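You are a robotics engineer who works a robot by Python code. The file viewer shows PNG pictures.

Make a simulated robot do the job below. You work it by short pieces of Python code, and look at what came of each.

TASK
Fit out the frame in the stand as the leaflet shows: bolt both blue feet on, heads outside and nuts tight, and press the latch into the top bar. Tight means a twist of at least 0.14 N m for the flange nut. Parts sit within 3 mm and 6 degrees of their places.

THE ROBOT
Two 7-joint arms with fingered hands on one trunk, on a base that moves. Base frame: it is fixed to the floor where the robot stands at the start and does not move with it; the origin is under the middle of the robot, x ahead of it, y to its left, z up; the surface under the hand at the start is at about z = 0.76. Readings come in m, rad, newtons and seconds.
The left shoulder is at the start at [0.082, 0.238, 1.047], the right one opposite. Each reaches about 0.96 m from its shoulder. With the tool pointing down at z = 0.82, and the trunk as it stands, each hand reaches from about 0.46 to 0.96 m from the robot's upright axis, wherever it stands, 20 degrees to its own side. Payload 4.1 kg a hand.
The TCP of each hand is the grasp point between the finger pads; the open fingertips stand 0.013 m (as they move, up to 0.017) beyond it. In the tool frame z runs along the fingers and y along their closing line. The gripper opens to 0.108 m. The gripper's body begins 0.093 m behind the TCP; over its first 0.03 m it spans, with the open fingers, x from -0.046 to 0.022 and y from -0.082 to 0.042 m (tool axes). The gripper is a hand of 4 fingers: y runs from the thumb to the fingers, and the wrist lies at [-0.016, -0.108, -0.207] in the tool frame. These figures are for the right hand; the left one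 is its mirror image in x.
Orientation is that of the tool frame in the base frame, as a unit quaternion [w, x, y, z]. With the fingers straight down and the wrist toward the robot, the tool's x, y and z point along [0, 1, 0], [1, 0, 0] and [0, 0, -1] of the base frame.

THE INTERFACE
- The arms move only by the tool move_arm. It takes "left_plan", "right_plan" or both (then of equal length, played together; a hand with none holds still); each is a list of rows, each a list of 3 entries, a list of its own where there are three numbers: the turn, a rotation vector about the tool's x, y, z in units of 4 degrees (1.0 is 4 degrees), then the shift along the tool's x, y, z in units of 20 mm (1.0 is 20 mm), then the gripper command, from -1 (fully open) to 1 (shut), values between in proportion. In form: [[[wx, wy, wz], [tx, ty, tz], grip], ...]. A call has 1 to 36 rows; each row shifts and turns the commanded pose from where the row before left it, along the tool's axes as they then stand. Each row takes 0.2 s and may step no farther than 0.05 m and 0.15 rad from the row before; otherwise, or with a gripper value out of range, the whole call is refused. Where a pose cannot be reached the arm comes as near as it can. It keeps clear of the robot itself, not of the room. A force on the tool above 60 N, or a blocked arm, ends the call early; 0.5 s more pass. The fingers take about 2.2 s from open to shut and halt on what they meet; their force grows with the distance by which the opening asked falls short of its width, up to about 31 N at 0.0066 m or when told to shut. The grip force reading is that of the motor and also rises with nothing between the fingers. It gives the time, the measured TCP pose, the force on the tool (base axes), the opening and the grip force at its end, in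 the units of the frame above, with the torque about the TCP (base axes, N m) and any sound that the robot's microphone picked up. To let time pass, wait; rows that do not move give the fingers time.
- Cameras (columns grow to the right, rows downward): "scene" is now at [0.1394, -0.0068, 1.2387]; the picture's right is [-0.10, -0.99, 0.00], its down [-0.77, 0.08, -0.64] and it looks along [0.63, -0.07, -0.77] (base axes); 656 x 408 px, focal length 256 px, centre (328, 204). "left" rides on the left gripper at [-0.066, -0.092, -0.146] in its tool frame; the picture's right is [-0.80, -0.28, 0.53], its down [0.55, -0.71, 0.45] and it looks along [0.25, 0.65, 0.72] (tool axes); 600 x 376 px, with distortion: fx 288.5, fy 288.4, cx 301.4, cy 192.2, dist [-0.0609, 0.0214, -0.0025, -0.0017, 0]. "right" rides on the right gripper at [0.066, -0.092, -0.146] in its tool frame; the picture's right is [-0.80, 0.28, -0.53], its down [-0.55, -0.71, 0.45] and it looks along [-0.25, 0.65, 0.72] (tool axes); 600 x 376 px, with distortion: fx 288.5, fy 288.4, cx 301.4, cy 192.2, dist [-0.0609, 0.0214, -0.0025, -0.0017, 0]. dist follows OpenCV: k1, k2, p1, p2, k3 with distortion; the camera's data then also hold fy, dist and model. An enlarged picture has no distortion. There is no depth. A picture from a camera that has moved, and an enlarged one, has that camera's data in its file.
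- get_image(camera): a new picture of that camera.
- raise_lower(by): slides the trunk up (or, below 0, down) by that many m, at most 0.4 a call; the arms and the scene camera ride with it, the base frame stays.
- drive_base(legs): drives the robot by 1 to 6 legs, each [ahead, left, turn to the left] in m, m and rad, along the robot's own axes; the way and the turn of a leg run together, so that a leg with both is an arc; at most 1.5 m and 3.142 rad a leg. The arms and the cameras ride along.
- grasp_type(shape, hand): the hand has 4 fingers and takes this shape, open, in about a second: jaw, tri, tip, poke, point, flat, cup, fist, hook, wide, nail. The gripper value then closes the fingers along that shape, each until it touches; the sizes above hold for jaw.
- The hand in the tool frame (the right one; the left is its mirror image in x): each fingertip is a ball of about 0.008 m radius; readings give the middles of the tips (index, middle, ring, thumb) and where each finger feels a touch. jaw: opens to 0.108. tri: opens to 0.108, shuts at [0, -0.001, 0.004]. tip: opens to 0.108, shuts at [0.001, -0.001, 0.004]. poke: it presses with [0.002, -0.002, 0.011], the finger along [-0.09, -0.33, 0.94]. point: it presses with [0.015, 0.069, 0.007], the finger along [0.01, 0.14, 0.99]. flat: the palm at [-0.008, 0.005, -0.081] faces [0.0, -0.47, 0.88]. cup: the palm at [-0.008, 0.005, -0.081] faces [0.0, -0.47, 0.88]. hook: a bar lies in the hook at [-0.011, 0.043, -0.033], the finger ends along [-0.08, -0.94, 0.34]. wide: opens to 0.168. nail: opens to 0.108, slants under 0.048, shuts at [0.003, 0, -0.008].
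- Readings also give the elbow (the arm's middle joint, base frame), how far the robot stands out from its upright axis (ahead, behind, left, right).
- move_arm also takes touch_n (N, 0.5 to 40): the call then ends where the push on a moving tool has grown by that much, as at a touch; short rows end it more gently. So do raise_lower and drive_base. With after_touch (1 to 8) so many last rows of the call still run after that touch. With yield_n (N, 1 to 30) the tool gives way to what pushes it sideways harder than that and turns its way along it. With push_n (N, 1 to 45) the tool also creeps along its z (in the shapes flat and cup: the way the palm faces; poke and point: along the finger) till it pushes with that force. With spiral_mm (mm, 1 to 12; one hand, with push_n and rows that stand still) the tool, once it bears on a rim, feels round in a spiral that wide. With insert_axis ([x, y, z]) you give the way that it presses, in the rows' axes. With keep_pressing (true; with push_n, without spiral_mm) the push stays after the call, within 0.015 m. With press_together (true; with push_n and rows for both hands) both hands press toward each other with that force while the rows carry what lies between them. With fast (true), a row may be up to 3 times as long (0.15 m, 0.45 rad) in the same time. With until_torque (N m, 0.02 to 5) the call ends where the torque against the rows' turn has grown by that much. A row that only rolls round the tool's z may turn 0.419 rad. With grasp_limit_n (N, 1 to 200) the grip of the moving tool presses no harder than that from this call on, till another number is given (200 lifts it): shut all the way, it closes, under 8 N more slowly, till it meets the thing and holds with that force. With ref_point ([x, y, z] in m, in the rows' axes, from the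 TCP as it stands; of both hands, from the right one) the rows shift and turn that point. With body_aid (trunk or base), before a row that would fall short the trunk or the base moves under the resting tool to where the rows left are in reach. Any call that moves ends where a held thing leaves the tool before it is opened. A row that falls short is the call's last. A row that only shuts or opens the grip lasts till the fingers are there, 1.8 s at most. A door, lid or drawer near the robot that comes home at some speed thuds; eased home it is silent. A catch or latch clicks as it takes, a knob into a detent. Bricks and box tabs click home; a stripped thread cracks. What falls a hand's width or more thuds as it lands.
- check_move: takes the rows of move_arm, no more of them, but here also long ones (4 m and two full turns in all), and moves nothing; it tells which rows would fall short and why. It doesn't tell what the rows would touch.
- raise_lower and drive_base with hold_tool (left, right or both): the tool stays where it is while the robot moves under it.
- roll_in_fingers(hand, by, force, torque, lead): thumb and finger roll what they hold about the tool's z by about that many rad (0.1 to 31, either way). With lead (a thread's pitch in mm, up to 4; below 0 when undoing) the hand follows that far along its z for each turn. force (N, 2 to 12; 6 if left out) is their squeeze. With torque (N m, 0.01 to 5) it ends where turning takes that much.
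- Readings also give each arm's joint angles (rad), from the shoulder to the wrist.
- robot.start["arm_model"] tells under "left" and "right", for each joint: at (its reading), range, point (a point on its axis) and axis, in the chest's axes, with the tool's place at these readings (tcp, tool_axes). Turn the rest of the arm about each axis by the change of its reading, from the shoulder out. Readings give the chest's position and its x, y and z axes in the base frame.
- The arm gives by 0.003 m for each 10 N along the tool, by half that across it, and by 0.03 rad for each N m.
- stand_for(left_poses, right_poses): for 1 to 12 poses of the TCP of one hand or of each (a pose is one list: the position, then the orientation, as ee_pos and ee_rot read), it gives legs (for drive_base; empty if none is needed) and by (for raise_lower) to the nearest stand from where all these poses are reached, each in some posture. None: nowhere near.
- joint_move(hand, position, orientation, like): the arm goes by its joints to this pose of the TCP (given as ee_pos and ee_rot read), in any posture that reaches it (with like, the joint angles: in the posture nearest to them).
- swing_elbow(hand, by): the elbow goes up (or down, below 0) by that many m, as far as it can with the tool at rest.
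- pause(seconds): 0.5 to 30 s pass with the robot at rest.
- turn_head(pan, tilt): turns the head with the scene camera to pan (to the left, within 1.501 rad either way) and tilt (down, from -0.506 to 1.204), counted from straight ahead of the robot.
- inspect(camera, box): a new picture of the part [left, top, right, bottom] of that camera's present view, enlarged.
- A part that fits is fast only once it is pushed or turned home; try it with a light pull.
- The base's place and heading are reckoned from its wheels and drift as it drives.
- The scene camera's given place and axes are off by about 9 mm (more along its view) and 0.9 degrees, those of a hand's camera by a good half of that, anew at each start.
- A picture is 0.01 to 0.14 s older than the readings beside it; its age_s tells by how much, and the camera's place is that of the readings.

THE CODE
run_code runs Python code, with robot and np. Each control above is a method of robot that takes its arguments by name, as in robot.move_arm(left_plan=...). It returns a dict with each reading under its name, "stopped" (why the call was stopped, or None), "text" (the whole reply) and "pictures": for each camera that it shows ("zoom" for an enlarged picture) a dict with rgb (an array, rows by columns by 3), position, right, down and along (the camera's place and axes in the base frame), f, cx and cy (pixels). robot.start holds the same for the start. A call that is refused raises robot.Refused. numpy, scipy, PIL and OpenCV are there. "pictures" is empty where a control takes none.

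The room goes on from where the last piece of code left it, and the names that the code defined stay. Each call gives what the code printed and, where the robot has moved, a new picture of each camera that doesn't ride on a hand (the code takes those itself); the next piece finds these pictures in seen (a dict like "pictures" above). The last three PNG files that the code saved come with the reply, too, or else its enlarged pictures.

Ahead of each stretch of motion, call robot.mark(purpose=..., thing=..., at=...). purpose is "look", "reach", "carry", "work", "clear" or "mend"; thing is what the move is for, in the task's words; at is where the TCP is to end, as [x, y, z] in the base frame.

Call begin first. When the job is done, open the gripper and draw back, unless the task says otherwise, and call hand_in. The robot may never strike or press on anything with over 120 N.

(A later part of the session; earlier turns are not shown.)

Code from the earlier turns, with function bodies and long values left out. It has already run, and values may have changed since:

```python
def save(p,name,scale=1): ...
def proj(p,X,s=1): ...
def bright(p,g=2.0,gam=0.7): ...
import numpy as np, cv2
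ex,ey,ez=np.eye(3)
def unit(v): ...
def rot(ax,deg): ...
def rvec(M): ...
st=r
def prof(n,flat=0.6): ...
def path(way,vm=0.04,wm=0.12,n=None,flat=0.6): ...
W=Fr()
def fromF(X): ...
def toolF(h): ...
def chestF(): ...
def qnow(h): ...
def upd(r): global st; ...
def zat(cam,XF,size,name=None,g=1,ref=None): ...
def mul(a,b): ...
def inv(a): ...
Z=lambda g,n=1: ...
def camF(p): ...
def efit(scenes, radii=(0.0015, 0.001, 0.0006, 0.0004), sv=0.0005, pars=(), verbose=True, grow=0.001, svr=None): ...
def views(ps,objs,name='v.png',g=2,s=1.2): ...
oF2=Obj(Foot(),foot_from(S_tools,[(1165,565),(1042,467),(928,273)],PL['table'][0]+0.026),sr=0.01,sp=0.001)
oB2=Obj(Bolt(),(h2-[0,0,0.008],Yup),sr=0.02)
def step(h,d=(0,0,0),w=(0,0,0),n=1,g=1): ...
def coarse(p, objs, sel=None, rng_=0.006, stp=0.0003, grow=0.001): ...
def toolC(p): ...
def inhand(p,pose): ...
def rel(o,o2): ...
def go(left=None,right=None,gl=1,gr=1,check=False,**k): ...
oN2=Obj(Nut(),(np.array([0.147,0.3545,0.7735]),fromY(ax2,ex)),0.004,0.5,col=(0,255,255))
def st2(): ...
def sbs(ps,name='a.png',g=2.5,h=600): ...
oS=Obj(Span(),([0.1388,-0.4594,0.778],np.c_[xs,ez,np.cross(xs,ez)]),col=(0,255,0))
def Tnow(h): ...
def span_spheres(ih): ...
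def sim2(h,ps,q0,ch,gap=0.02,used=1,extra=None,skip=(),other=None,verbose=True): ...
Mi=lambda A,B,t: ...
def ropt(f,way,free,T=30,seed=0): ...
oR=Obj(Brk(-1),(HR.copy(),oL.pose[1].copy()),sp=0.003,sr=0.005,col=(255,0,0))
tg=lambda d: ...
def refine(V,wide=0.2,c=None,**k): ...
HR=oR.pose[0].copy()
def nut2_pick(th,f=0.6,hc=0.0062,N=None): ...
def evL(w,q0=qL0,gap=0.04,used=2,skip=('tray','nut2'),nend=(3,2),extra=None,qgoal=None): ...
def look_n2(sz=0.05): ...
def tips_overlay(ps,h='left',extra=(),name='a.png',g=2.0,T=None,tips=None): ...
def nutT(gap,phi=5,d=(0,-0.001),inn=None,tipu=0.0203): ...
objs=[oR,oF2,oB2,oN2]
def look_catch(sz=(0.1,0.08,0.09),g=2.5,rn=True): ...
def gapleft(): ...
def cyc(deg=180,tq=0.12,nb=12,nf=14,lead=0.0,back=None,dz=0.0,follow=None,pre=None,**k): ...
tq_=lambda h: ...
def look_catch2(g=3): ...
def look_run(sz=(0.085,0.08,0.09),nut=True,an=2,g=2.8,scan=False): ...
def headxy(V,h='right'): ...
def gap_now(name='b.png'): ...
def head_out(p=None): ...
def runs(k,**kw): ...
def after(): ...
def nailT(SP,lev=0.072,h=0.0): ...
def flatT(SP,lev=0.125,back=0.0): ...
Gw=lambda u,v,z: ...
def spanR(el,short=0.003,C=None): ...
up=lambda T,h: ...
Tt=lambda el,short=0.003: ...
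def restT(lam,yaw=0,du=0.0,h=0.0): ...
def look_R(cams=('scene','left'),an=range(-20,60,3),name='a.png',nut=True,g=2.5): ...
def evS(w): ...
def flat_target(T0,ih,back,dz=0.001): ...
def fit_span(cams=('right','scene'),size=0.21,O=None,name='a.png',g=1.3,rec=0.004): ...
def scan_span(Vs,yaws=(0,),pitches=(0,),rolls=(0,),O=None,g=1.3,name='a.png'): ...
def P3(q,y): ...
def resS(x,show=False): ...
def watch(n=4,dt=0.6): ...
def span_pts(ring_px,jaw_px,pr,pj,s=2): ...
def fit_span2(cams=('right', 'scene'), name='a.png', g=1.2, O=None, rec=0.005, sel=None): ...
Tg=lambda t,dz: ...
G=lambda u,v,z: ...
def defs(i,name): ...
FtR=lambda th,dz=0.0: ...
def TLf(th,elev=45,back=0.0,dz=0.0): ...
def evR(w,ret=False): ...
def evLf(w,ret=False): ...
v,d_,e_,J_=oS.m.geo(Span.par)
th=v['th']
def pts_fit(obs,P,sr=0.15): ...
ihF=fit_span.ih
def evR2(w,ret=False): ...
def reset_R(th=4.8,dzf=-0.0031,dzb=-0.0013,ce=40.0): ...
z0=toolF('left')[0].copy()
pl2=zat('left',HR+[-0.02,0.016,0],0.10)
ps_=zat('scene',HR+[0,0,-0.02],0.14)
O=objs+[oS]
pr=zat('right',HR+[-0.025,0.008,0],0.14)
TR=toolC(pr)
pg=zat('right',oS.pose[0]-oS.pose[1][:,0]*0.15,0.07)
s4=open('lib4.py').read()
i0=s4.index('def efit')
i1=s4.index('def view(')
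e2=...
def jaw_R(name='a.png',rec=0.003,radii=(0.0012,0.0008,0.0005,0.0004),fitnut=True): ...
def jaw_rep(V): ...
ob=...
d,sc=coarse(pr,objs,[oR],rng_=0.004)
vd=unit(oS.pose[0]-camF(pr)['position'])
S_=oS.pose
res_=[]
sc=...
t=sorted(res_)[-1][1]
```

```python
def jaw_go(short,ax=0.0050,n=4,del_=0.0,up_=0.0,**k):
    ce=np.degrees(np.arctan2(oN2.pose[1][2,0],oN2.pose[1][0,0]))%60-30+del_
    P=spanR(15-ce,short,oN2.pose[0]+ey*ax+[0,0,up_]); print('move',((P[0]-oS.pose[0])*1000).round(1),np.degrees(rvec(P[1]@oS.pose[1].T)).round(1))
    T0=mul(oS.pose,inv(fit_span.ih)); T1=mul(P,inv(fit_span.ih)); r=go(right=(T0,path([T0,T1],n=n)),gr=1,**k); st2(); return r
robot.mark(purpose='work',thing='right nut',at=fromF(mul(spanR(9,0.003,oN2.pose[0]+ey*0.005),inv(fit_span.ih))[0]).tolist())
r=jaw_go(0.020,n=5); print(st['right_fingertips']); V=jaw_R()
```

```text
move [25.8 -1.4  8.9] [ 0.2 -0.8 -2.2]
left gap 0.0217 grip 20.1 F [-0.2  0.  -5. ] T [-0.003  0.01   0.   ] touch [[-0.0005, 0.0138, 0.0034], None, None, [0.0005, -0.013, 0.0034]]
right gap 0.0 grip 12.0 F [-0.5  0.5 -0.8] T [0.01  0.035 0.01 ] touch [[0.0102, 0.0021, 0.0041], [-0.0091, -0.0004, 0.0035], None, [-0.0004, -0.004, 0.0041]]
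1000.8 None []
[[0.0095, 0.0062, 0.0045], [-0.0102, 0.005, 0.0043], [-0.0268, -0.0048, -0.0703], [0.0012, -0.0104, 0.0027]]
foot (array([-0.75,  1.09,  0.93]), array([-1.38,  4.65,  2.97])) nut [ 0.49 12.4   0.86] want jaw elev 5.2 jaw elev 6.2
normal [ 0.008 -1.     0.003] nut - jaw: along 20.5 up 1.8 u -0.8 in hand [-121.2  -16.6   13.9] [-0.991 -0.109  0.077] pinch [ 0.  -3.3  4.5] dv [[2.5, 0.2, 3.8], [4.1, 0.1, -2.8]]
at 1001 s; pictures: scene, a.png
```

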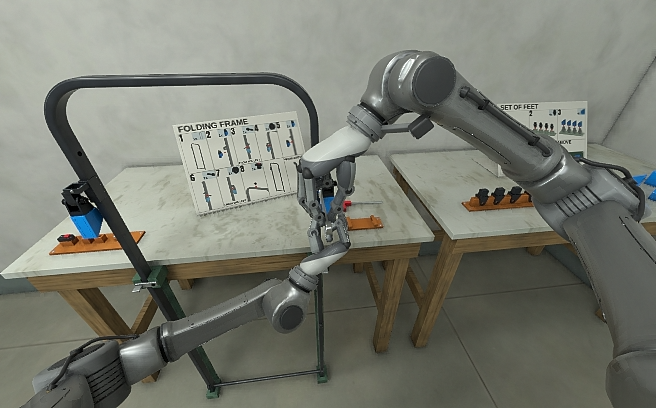

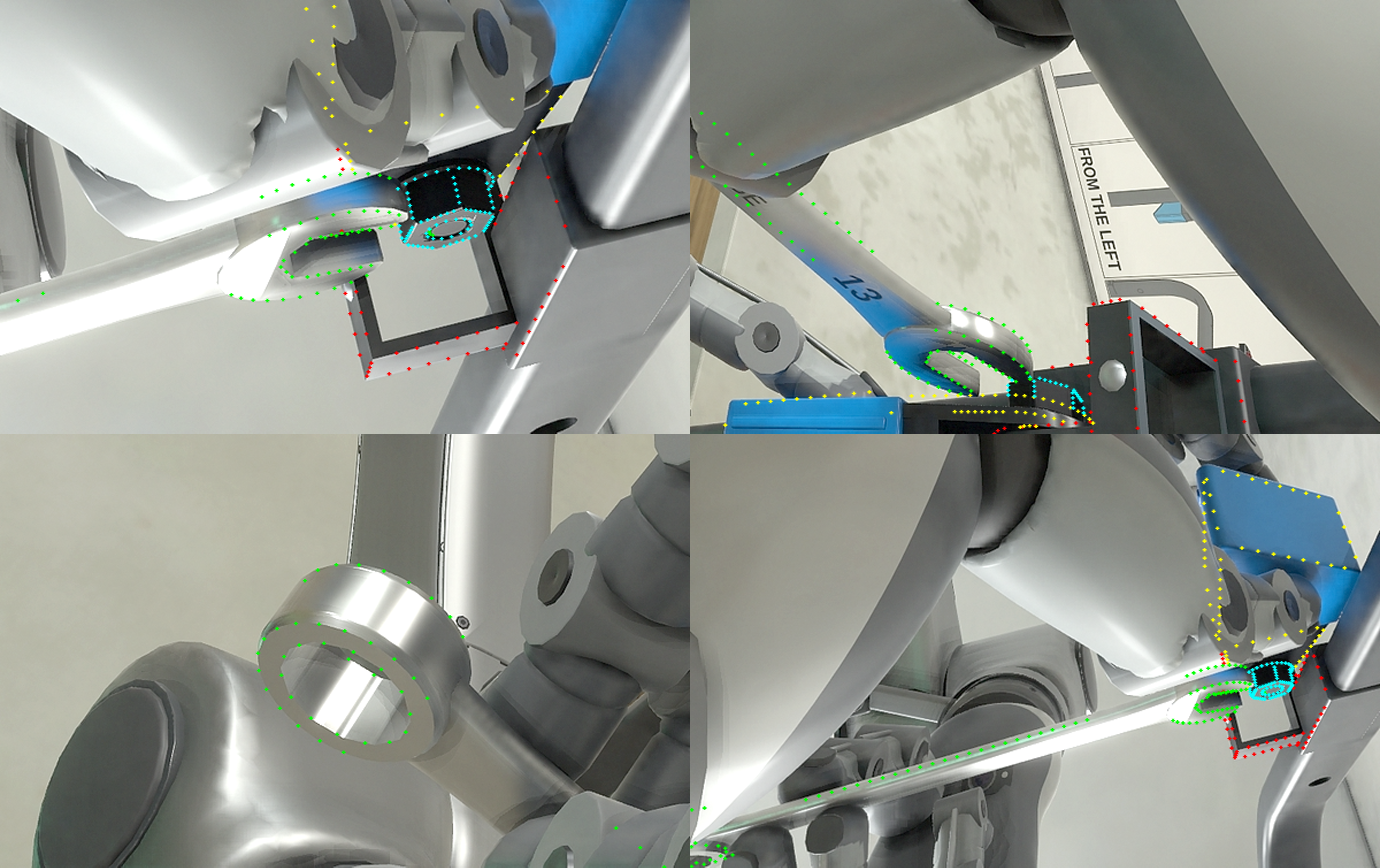

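```python
def still(n=3):
    upd(robot.move_arm(right_plan=Z(1,n),left_plan=Z(1,n))); print('mean R',(np.array(st['right_mean force'])@W.R).round(2),'L',(np.array(st['left_mean force'])@W.R).round(2))
def jaw_go(short,ax=0.0050,n=4,del_=0.0,up_=0.0,rot_=1.0,**k):
    ce=np.degrees(np.arctan2(oN2.pose[1][2,0],oN2.pose[1][0,0]))%60-30+del_
    P=spanR(15-ce,short,oN2.pose[0]+ey*ax+[0,0,up_]); P=(P[0],Mi(oS.pose[1],P[1],rot_)); print('move',((P[0]-oS.pose[0])*1000).round(1),np.degrees(rvec(P[1]@oS.pose[1].T)).round(1))
    T0=mul(oS.pose,inv(fit_span.ih)); T1=mul(P,inv(fit_span.ih)); r=go(right=(T0,path([T0,T1],n=n)+[T1]*3),gr=1,**k); st2(); print('mean R',(np.array(st['right_mean force'])@W.R).round(2),'L',(np.array(st['left_mean force'])@W.R).round(2)); return r
r=jaw_go(0.011,n=4,rot_=0.0,up_=-0.0003); print(st['right_fingertips']); V=jaw_R()
```

```text
move [ 9.2 -0.5  2.7] [0. 0. 0.]
left gap 0.0217 grip 19.6 F [-0.6  0.  -3.7] T [ 0.013  0.025 -0.02 ] touch [[-0.0014, 0.0142, 0.0036], None, None, [0.0004, -0.0128, 0.0025]]
right gap 0.0 grip 11.7 F [-0.9 -0.1 -0.5] T [0.005 0.054 0.04 ] touch [[0.01, 0.0022, 0.0039], [-0.009, -0.0014, 0.0045], None, [0.0003, -0.0037, 0.0044]]
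1002.7 None []
mean R [-0.2   0.22 -0.72] L [-0.34  0.14 -3.79]
[[0.0095, 0.0062, 0.0045], [-0.0102, 0.005, 0.0043], [-0.0268, -0.0048, -0.0703], [0.0012, -0.0104, 0.0027]]
foot (array([-0.69,  0.93,  1.44]), array([-0.86,  5.  ,  2.74])) nut [ 0.06 12.68  0.92] want jaw elev 11.1 jaw elev 5.9
normal [ 0.008 -1.    -0.002] nut - jaw: along 10.8 up -0.0 u -1.9 in hand [-121.1  -16.4   14.6] [-0.991 -0.108  0.081] pinch [ 0.  -3.2  4.6] dv [[1.8, 1.1, 0.3], [3.5, -0.7, -1.8]]
at 1003 s; pictures: scene, a.png
```

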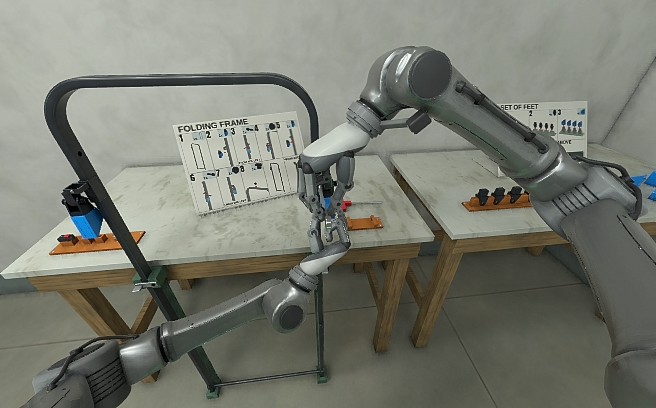

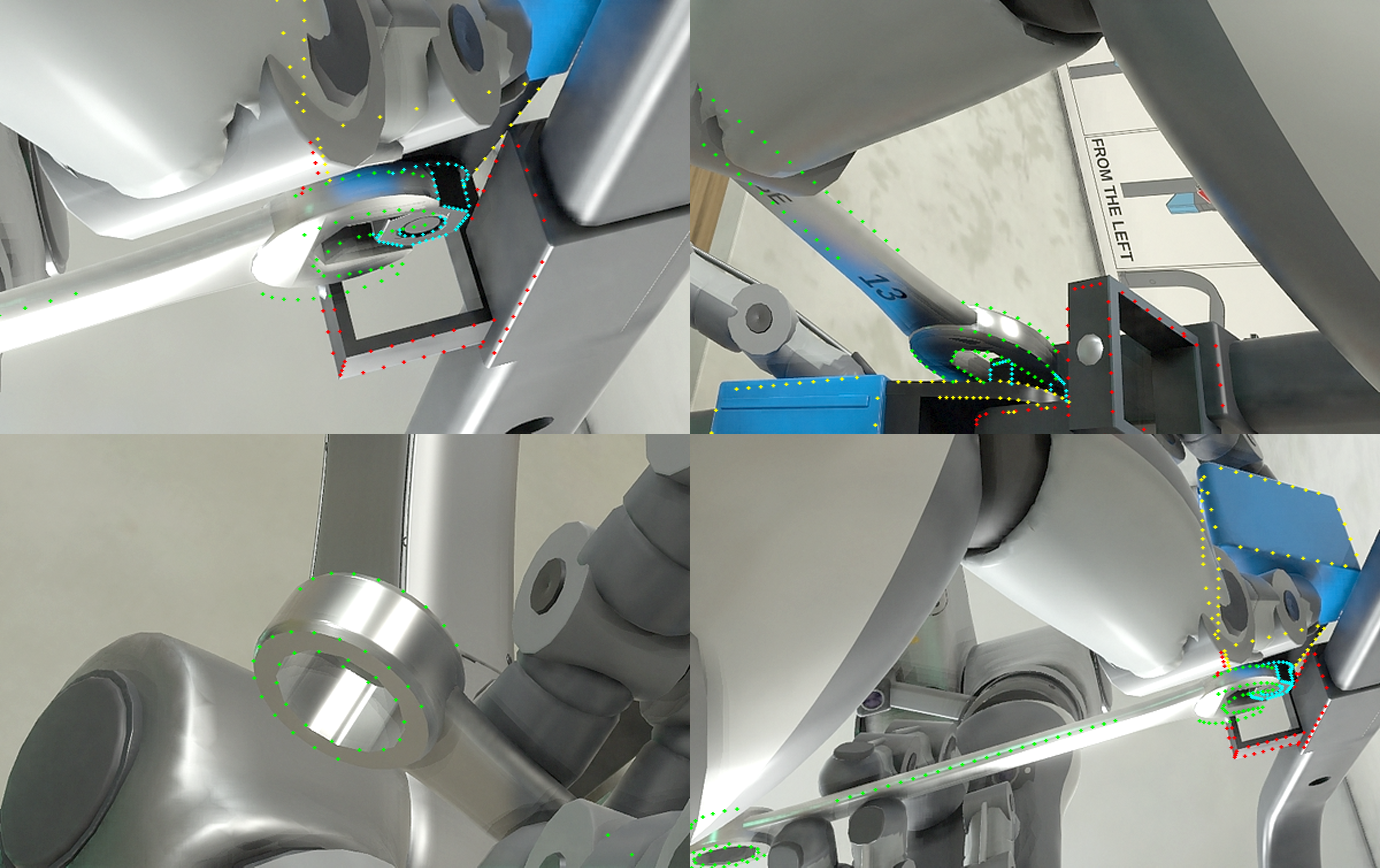

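```python
dj=np.array([np.cos(np.radians(6)),0,np.sin(np.radians(6))])
upd(robot.move_arm(right_plan=step('right',dj*0.007,n=4,g=1)+Z(1,3),left_plan=Z(1,4)+step('left',(0,0,0.001),n=1,g=1)+Z(1,2))); st2(); print('mean R',(np.array(st['right_mean force'])@W.R).round(2),'L',(np.array(st['left_mean force'])@W.R).round(2),st['right_fingertips'])
pl=zat('left',HR+[-0.006,0.016,0],0.06); pr=zat('right',HR+[-0.01,0.014,0.006],0.08); save(bright(pl,1.5),'b.png',2); save(bright(pr,2.0),'c.png',2)
V=jaw_R(fitnut=False)
```

```text
left gap 0.0214 grip 19.8 F [ 0.4 -1.1 -5.1] T [ 0.035 -0.01  -0.03 ] touch [[-0.0011, 0.0144, 0.0042], None, None, [-0.001, -0.013, 0.0034]]
right gap 0.0 grip 11.9 F [ 0.1 -0.7  0.3] T [-0.025  0.013  0.02 ] touch [[0.0101, 0.0024, 0.0036], [-0.0088, -0.0006, 0.0039], None, [0.0004, -0.0049, 0.0039]]
1004.6 None []
mean R [ 0.45 -0.26 -0.82] L [-0.4  -0.55 -5.58] [[0.0095, 0.0062, 0.0045], [-0.0102, 0.005, 0.0043], [-0.0268, -0.0048, -0.0703], [0.0012, -0.0104, 0.0027]]
foot (array([0.16, 0.43, 1.26]), array([-0.49,  5.69,  4.65])) nut [-0.08 12.65  0.9 ] want jaw elev 11.1 jaw elev 6.7
normal [ 0.002 -1.    -0.004] nut - jaw: along 1.0 up 2.2 u -2.3 in hand [-121.5  -16.3   14.5] [-0.991 -0.114  0.069] pinch [ 0.  -2.3  6.1] dv [[1.9, 1.6, 0.0], [2.8, -0.7, -0.0]]
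at 1005 s; pictures: scene, b.png, c.png, a.png
```

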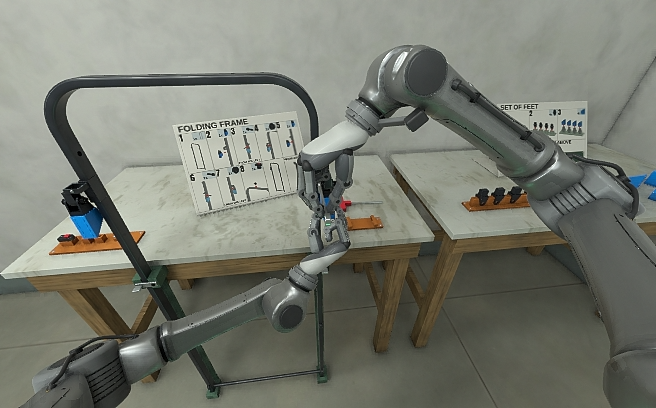

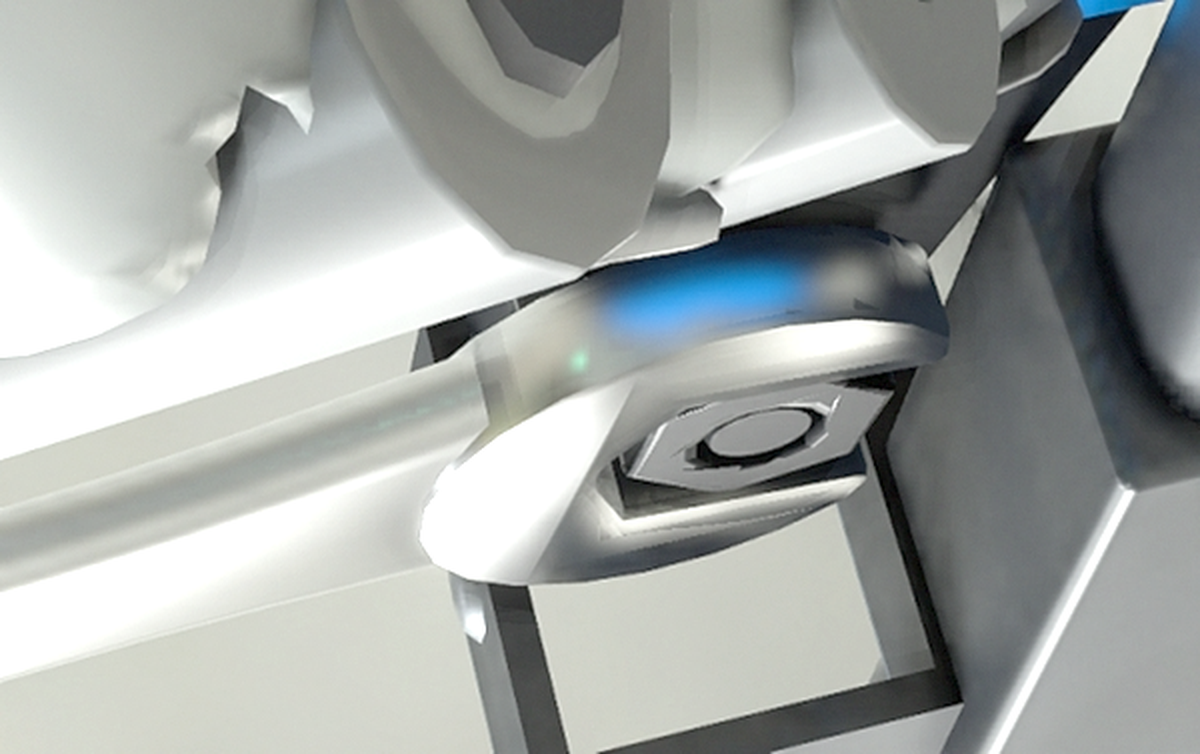

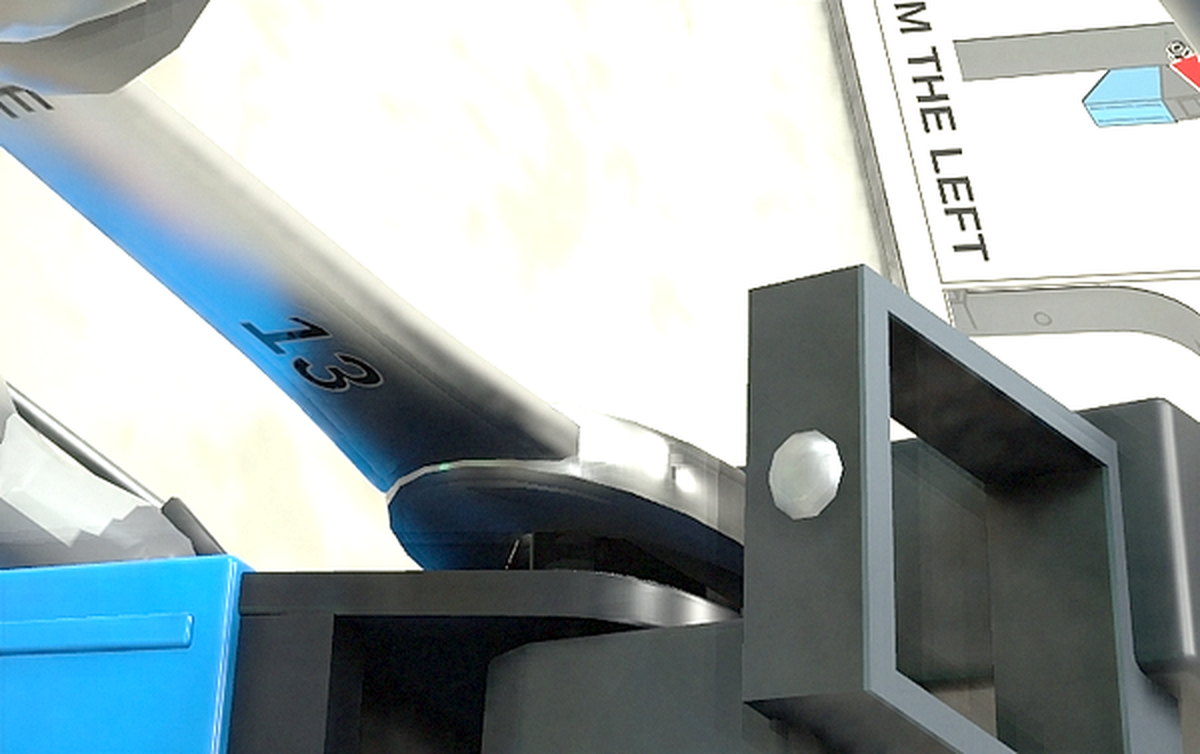

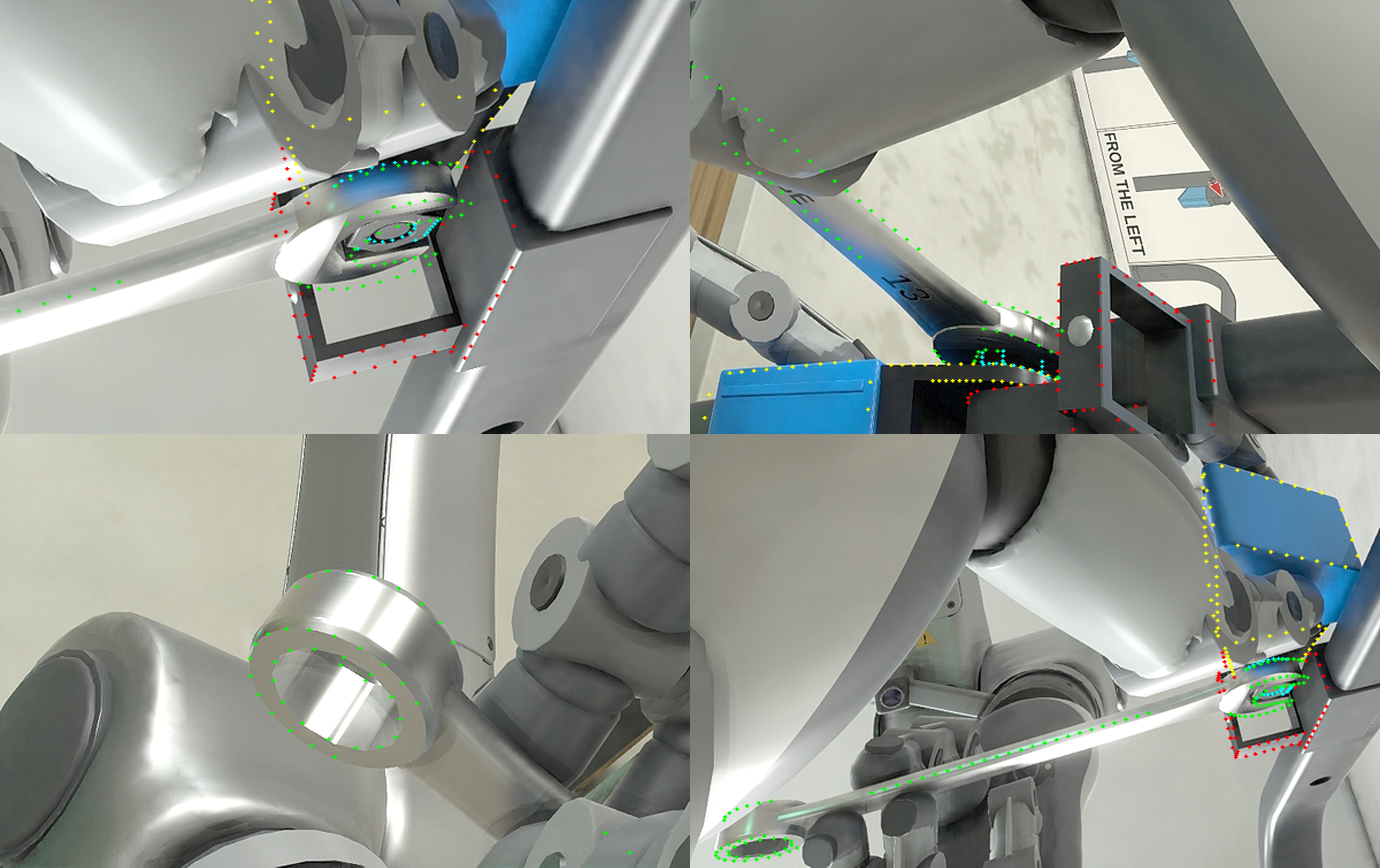

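```python
ihT=(np.array([-0.1212,-0.0164,0.0144]),fit_span.ih[1]); RPn=np.array([-0.1246,-0.0167,0.0138])
NC=oR.pose[0]+[0,0,0.001]; dLh=toolF('left')[0]-Tnow('left')[0]+np.array([-0.002,-0.001,-0.001])*-1; print(dLh)
NCl=NC+dLh   # the bolt's axis in the left hand's readings
def twist():
    Fm=np.array(st['right_mean force'])@W.R-[0,0,-0.72]; r=-toolF('right')[1]@RPn; Tq=np.array(st['right_torque'])@W.R-[0,0.034,0]
    Fl=np.array(st['left_mean force'])@W.R; rl=toolF('left')[0]-NCl; Tl=np.array(st['left_torque'])@W.R
    print('spanner F',Fm.round(2),'twist %.3f (force only %.3f)'%((Tq+np.cross(r,Fm))[1],np.cross(r,Fm)[1]),'| holder F',Fl.round(2),'radial %.1f'%(Fl@unit(rl*[1,0,1])),'twist %.3f (force only %.3f)'%(-(Tl+np.cross(rl,Fl))[1],-np.cross(rl,Fl)[1]),'foot angle %.1f'%np.degrees(np.arctan2(-rl[0],-rl[2])),[l for l in st['text'].split('\n') if 'sound' in l or 'heard' in l])
def both_stroke(dr,dl,push=0.0,du=0.0,turn=0.25,still=4,n=None):
    TRa=toolF('right'); TLa=toolF('left'); n=n or max(2,int(np.ceil(max(abs(dr)/2.5,abs(dl)/3.5)))); c=TRa[0]+TRa[1]@RPn; S=np.arange(1,n+1)/n
    pR=[(c+rot(ey,-dr*s)@(TRa[0]-c)+ey*du*min(1,2*s),rot(ey,-dr*s)@TRa[1]) for s in S]
    P=TLa[0]+TLa[1]@np.array([0,0,0.0036]); rl=P-NCl; rad=unit(rl*[1,0,1])
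    pL=[]
    for s in S: M=rot(ey,dl*s*turn)@TLa[1]; pL.append((NCl+rot(ey,dl*s)@(rl-rad*push*min(1,2*s))-M@np.array([0,0,0.0036]),M))
    r=go(left=(TLa,pL+[pL[-1]]*still),right=(TRa,pR+[pR[-1]]*still),gl=1,gr=1); st2(); twist(); print(st['right_fingertips'],st['left_fingertips']); return r
twist()
r=both_stroke(10,15,push=0.001,du=-0.0007)
def peek():
    pl=zat('left',HR+[-0.006,0.016,0],0.07); pr=zat('right',HR+[-0.01,0.014,0.006],0.10); sbs([pl,pr],'a.png',1.6,450); return pl,pr
pl,pr=peek()
```

```text
[ 0.0016  0.0007 -0.0001]
spanner F [ 0.45 -0.26 -0.1 ] twist -0.023 (force only -0.002) | holder F [-0.4  -0.55 -5.58] radial 5.6 twist 0.026 (force only 0.016) foot angle 6.9 []
left gap 0.0219 grip 20.1 F [  1.1  -1.3 -10. ] T [ 0.002  0.095 -0.07 ] touch [[-0.0025, 0.0144, 0.0037], None, None, [-0.0002, -0.0117, 0.0031]]
right gap 0.0001 grip 11.7 F [ 0.3 -0.  -0.1] T [-0.019 -0.006  0.   ] touch [[0.0097, 0.0016, 0.0039], [-0.0085, -0.0007, 0.003], None, [0.0004, -0.0037, 0.004]]
1007.7 None []
spanner F [-0.45 -0.01  0.7 ] twist 0.048 (force only 0.088) | holder F [ 0.27 -1.13 -9.89] radial 9.1 twist 0.123 (force only 0.218) foot angle 20.8 []
[[0.0095, 0.0062, 0.0045], [-0.0105, 0.0039, 0.0033], [-0.0268, -0.0048, -0.0703], [0.0012, -0.0104, 0.0027]] [[-0.0025, 0.0192, 0.0043], [0.0097, -0.0018, -0.065], [0.0272, -0.0038, -0.0709], [0.0, -0.0175, 0.0031]]
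at 1008 s; pictures: scene, a.png
```

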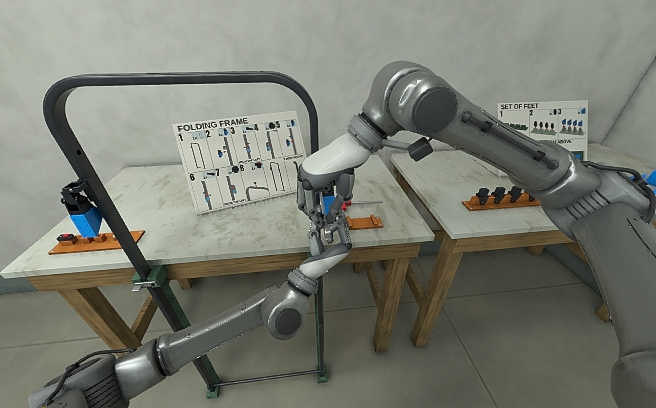

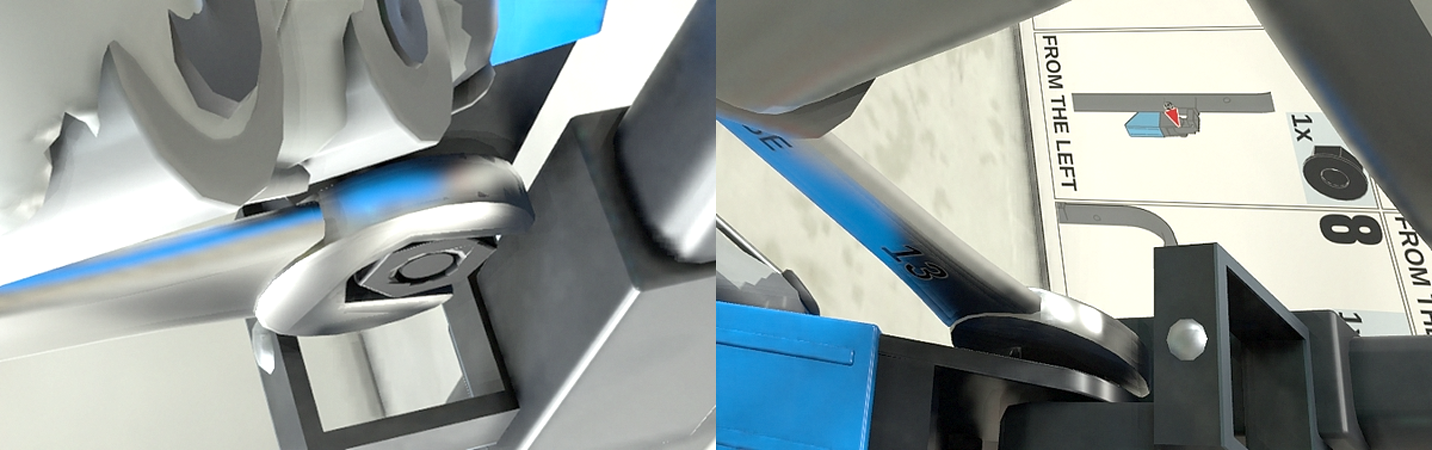

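```python
def room(dr,dl,turn=0.25):
    TRa=toolF('right'); TLa=toolF('left'); c=TRa[0]+TRa[1]@RPn; P=TLa[0]+TLa[1]@np.array([0,0,0.0036]); M=rot(ey,dl*turn)@TLa[1]; ch=chestF()
    R_=sim2('right',[(c+rot(ey,-dr*s)@(TRa[0]-c),rot(ey,-dr*s)@TRa[1]) for s in (0.5,1)],qnow('right'),ch,0.004,2,span_spheres(ihT),('footR','brR','span'),verbose=False)[-1]
    L_=sim2('left',[(NCl+rot(ey,dl)@(P-NCl)-M@np.array([0,0,0.0036]),M)],qnow('left'),ch,0.026,1,None,('footR',),other=[R_['S']],verbose=False)[-1]
    print(dr,dl,turn,'mutual %.3f'%L_['mu'],'margins %.2f %.2f'%(R_['m'],L_['m']),R_['q'].round(2),'left arm',round(L_['ca'][0],3),L_['ca'][1])
for a_ in [(0,0),(8,20),(8,20,0),(10,30,0),(10,30,-0.3),(15,25,0),(5,40,0),(5,40,-0.3)]: room(*a_)
```

```text
0 0 0.25 mutual 0.028 margins 0.34 0.82 [ 1.29  0.92 -0.66  2.17  1.84 -1.33 -0.18] left arm 0.07 clR
8 20 0.25 mutual 0.015 margins 0.23 0.71 [ 1.24  0.94 -0.68  2.29  1.68 -1.28 -0.17] left arm 0.095 clR
8 20 0 mutual 0.018 margins 0.23 0.76 [ 1.24  0.94 -0.68  2.29  1.68 -1.28 -0.17] left arm 0.082 clR
10 30 0 mutual 0.008 margins 0.20 0.73 [ 1.23  0.94 -0.69  2.31  1.63 -1.27 -0.17] left arm 0.089 clR
10 30 -0.3 mutual 0.008 margins 0.20 0.83 [ 1.23  0.94 -0.69  2.31  1.63 -1.27 -0.17] left arm 0.069 clR
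15 25 0 mutual 0.006 margins 0.14 0.75 [ 1.2   0.95 -0.72  2.37  1.51 -1.24 -0.17] left arm 0.086 clR
5 40 0 mutual 0.004 margins 0.27 0.71 [ 1.26  0.93 -0.67  2.25  1.74 -1.3  -0.18] left arm 0.095 clR
5 40 -0.3 mutual 0.004 margins 0.27 0.83 [ 1.26  0.93 -0.67  2.25  1.74 -1.3  -0.18] left arm 0.068 clR
at 1008 s; pictures: none, as the robot has not moved
```

```python
r=both_stroke(7,21,push=0.0,turn=0.05); pl,pr=peek()
```

```text
left gap 0.0224 grip 20.0 F [-0.1 -1.7 -7.3] T [ 0.042  0.138 -0.05 ] touch [[-0.0026, 0.0153, 0.0043], None, None, [0.0012, -0.0122, 0.0032]]
right gap 0.0003 grip 12.0 F [ 0.1 -0.2  0.6] T [0.016 0.015 0.   ] touch [[0.0099, 0.0024, 0.0035], [-0.0076, -0.001, 0.0034], None, [0.0004, -0.0036, 0.0043]]
1010.2 None []
spanner F [-0.29  0.48  1.13] twist 0.128 (force only 0.146) | holder F [ 0.14 -2.2  -7.79] radial 5.8 twist 0.170 (force only 0.309) foot angle 41.1 []
[[0.0095, 0.0062, 0.0045], [-0.0085, 0.005, 0.0038], [-0.0268, -0.0048, -0.0703], [0.0012, -0.0104, 0.0027]] [[-0.0025, 0.0192, 0.0043], [0.0097, -0.0018, -0.065], [0.0272, -0.0038, -0.0709], [0.0006, -0.0168, 0.0018]]
at 1010 s; pictures: scene, a.png
```

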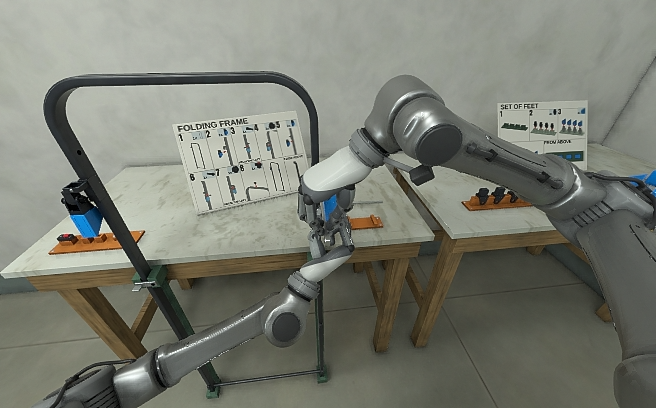

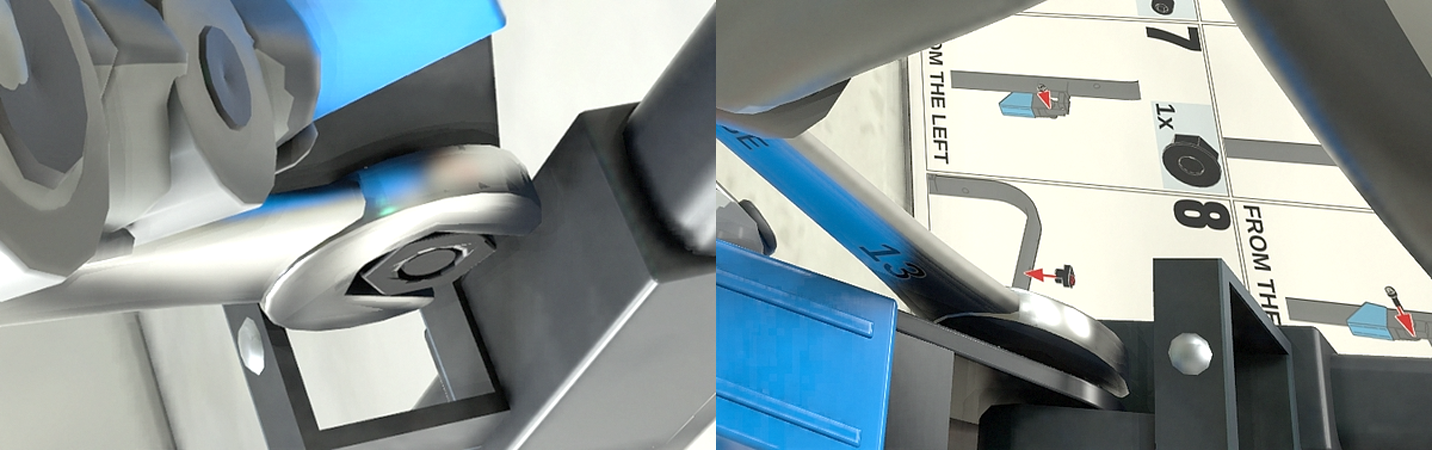

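```python
TRa=toolF('right'); TLa=toolF('left'); c=TRa[0]+TRa[1]@RPn; ih=ihT
djh=ih[1]@np.array([np.cos(np.radians(15)),0,-np.sin(np.radians(15))]); dj=TRa[1]@djh; el0=np.degrees(np.arctan2(dj[2],dj[0])); print(el0,dj)
def RP(dr,back,du=0.0):
    Rm=rot(ey,dr); d=Rm@unit(dj*[1,0,1]); return (c+Rm@(TRa[0]-c)-d*back+ey*du,Rm@TRa[1])
P=TLa[0]+TLa[1]@np.array([0,0,0.0036]); rl=P-NCl
def LP(dl,turn=0.12,rel_=0.0): M=rot(ey,dl*turn)@TLa[1]; return (NCl+rot(ey,dl)@(rl+unit(rl*[1,0,1])*rel_)-M@np.array([0,0,0.0036]),M)
Dr=el0+1.5; S=prof(9,0.6)
pR=[RP(1.5,0),RP(3,0.001),RP(3,0.005),RP(3,0.010),RP(3,0.014,0.0004)]+[RP(3+(Dr-3)*s,0.015+0.001*min(1,3*s),0.0005) for s in S]
pL=[LP(-1),LP(-2),LP(-2),LP(-2),LP(-3)]+[LP(-3-37*s,rel_=0.0005*s) for s in S]
R_=sim2('right',pR,qnow('right'),chestF(),0.004,2,span_spheres(ihT),('footR','brR','span')); L_=sim2('left',pL,qnow('left'),chestF(),0.026,1,None,('footR',),other=[r_['S'] for r_ in R_])
r=go(left=(TLa,pL+[pL[-1]]*2),right=(TRa,pR+[pR[-1]]*2),gl=1,gr=1,check=True); st2(); twist(); print(st['right_fingertips'])
reset_R(th=1.5,dzf=0.002,dzb=0.001,ce=30); fit_span.ih=ihT; V=jaw_R(); pl=zat('left',HR+[-0.01,0.016,0],0.07); save(bright(pl,1.6),'b.png',2)
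```

```text
23.77085713216736 [0.9152 0.0048 0.4031]
right n 14 err 0.0002 margin 0.23 arm (0.072, 'legR', 13) hand (0.069, 'legR', 13) obj (0.007, 'legR', 0) body 0.224 mutual 9.000 maxdq 0.06 q end [ 1.36  0.86 -0.63  1.93  2.14 -1.47 -0.14]
left n 14 err 0.0002 margin 0.75 arm (0.054, 'clR', 13) hand (0.004, 'legR', 13) obj (9.0, '', 0) body 0.258 mutual 0.017 maxdq 0.03 q end [ 0.76  0.48 -1.07  1.59 -1.9  -0.72  0.55]
every row is in reach
left gap 0.0221 grip 19.8 F [-2.1  0.9 -3.8] T [ 0.004 -0.082 -0.01 ] touch [[-0.0017, 0.0149, 0.0038], None, None, [0.0, -0.0115, 0.0037]]
right gap 0.0 grip 12.3 F [-0.7  0.4 -0.4] T [-0.006  0.019  0.   ] touch [[0.0104, 0.0022, 0.0037], [-0.0091, -0.001, 0.0044], None, [0.0003, -0.0043, 0.0043]]
1013.9 None []
spanner F [ 0.13  0.19 -0.05] twist -0.015 (force only -0.001) | holder F [-2.17  0.52 -3.93] radial 4.1 twist -0.029 (force only -0.111) foot angle 3.4 []
[[0.0095, 0.0062, 0.0045], [-0.0091, 0.0055, 0.0037], [-0.0268, -0.0048, -0.0703], [0.0012, -0.0104, 0.0027]]
foot (array([0.32, 0.14, 1.44]), array([-0.86,  2.1 , -0.06])) nut [ 0.43 12.51  0.65] want jaw elev -1.6 jaw elev -2.2
normal [ 0.01  -1.     0.014] nut - jaw: along 19.6 up 1.9 u -5.0 in hand [-121.5  -16.5   15.4] [-0.99  -0.115  0.081] pinch [ 0.  -2.4  5.5] dv [[3.3, 0.8, 2.1], [3.0, 0.1, -1.8]]
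at 1014 s; pictures: scene, a.png, b.png
```

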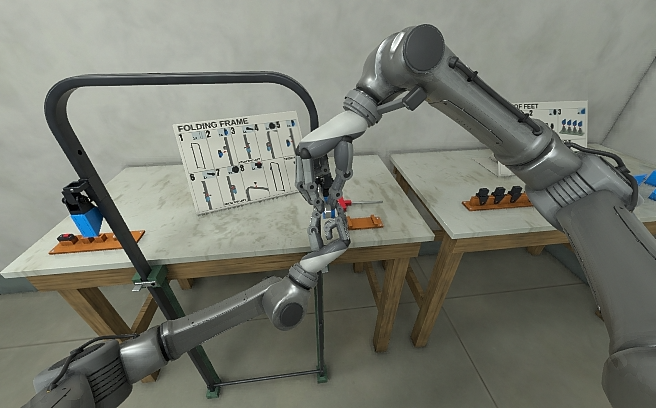

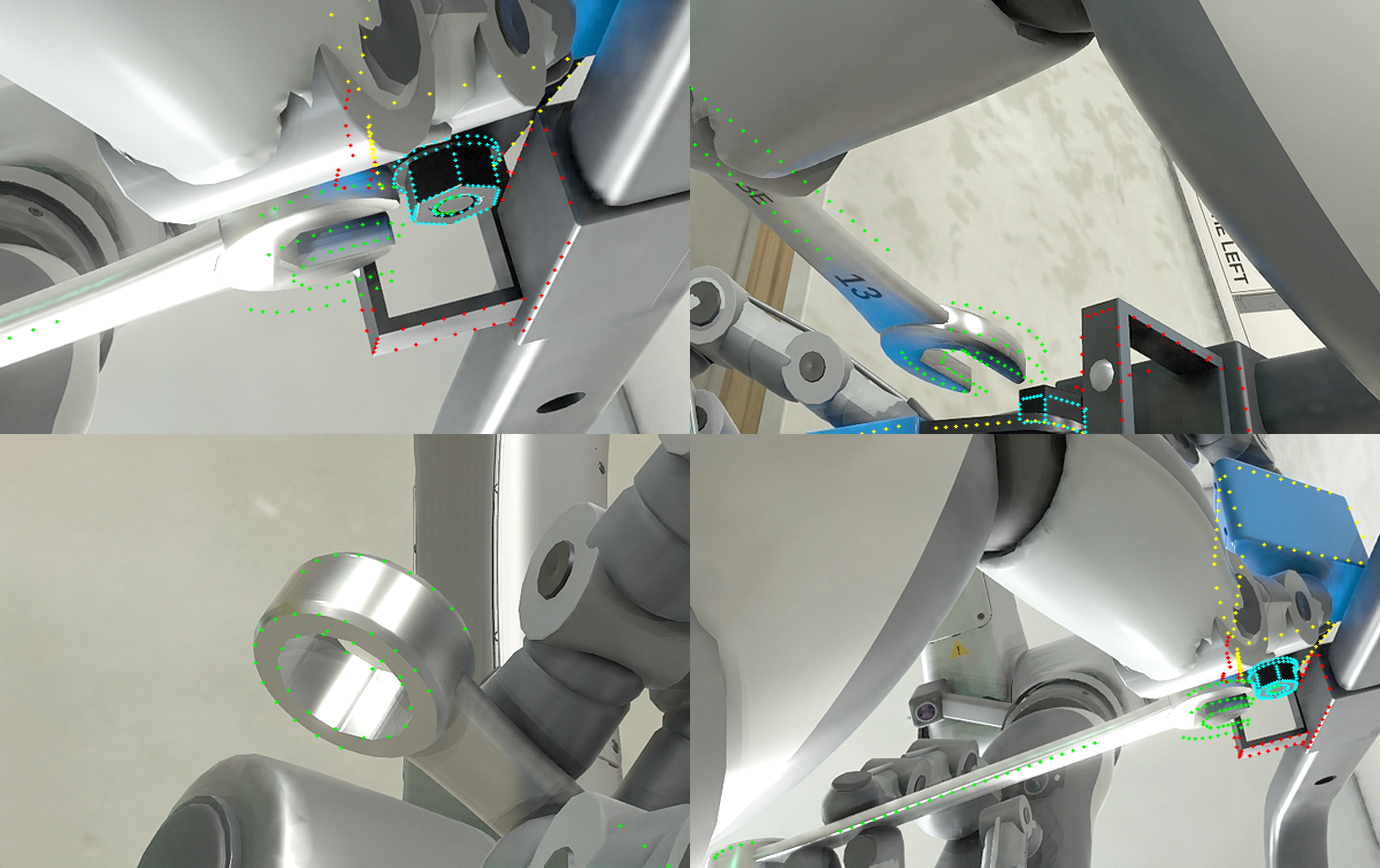

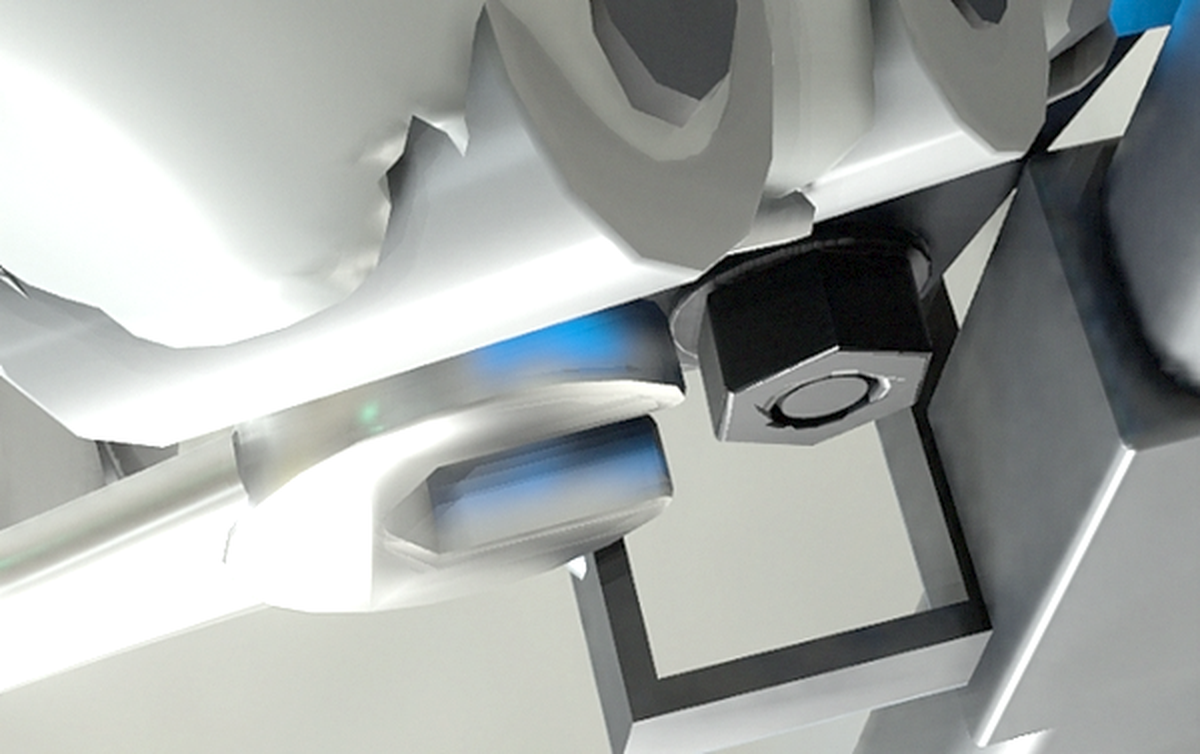

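```python
pl['dv']=V[0]['dv']; O=objs+[oS]; pr,pg=V[1],V[2]
pr['dv0']=pr['dv']; d,sc=coarse(pr,O,[oR],rng_=0.004); print(d*1000,sc); pr['dv']=pg['dv']=d
TR=toolC(pr); Sr=mul(TR,fit_span.ih); ringF=Sr[0]+Sr[1]@P3((-v['L'],0),v['tr'])
ob=[(pl,P3(J_[2],-th),(385,528),2),(pl,P3(J_[3],-th),(440,555),2),(pl,P3(J_[0],-th),(684,398),2),(pl,P3(J_[4],-th),(672,497),2),
    (pr,P3(J_[2],th),(925-690,351),1.15),(pr,P3(J_[1],th),(922-690,361),1.15),(pr,P3(J_[4],th),(1022-690,381),1.15),(pr,P3(J_[0],th),(968-690,391),1.15),(pg,P3((-v['L'],0),v['tr']),(349,685-434),1.15)]
oS.pose=pts_fit(ob,oS.pose,sr=0.03); fit_span.ih=inhand(pr,oS.pose); jaw_R.dR=d; jaw_rep(V)
V=jaw_R(radii=(0.0008,0.0005,0.0004))
```

```text
[ 2.2535  1.3195 -0.5344] 0.3024520919322392
res mm [-0.4  0.2  0.4  0.3 -0.1  0.8  0.3  0.4  0.6 -0.3 -0.4  0.5 -1.1  0.8  0.5  0.6 -0.3 -0.1]
foot (array([0.32, 0.14, 1.44]), array([-0.86,  2.1 , -0.06])) nut [ 0.43 12.51  0.65] want jaw elev -1.6 jaw elev -5.4
normal [ 0.028 -0.999  0.02 ] nut - jaw: along 20.7 up 8.0 u -3.3 in hand [-119.8  -16.8   19.4] [-0.985 -0.103  0.137] pinch [ 0.  -4.3  2.8] dv [[3.3, 0.8, 2.1], [2.3, 1.3, -0.5]]
foot (array([ 0.67, -0.09,  0.73]), array([-0.82,  2.33,  1.19])) nut [ 0.51 12.48  0.39] want jaw elev -1.5 jaw elev -4.6
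normal [ 0.017 -1.     0.003] nut - jaw: along 21.7 up 6.5 u -2.8 in hand [-120.6  -16.3   20. ] [-0.987 -0.107  0.123] pinch [ 0.  -3.3  4.9] dv [[3.5, 0.4, 3.3], [3.5, 2.5, -2.2]]
at 1014 s; pictures: a.png
```

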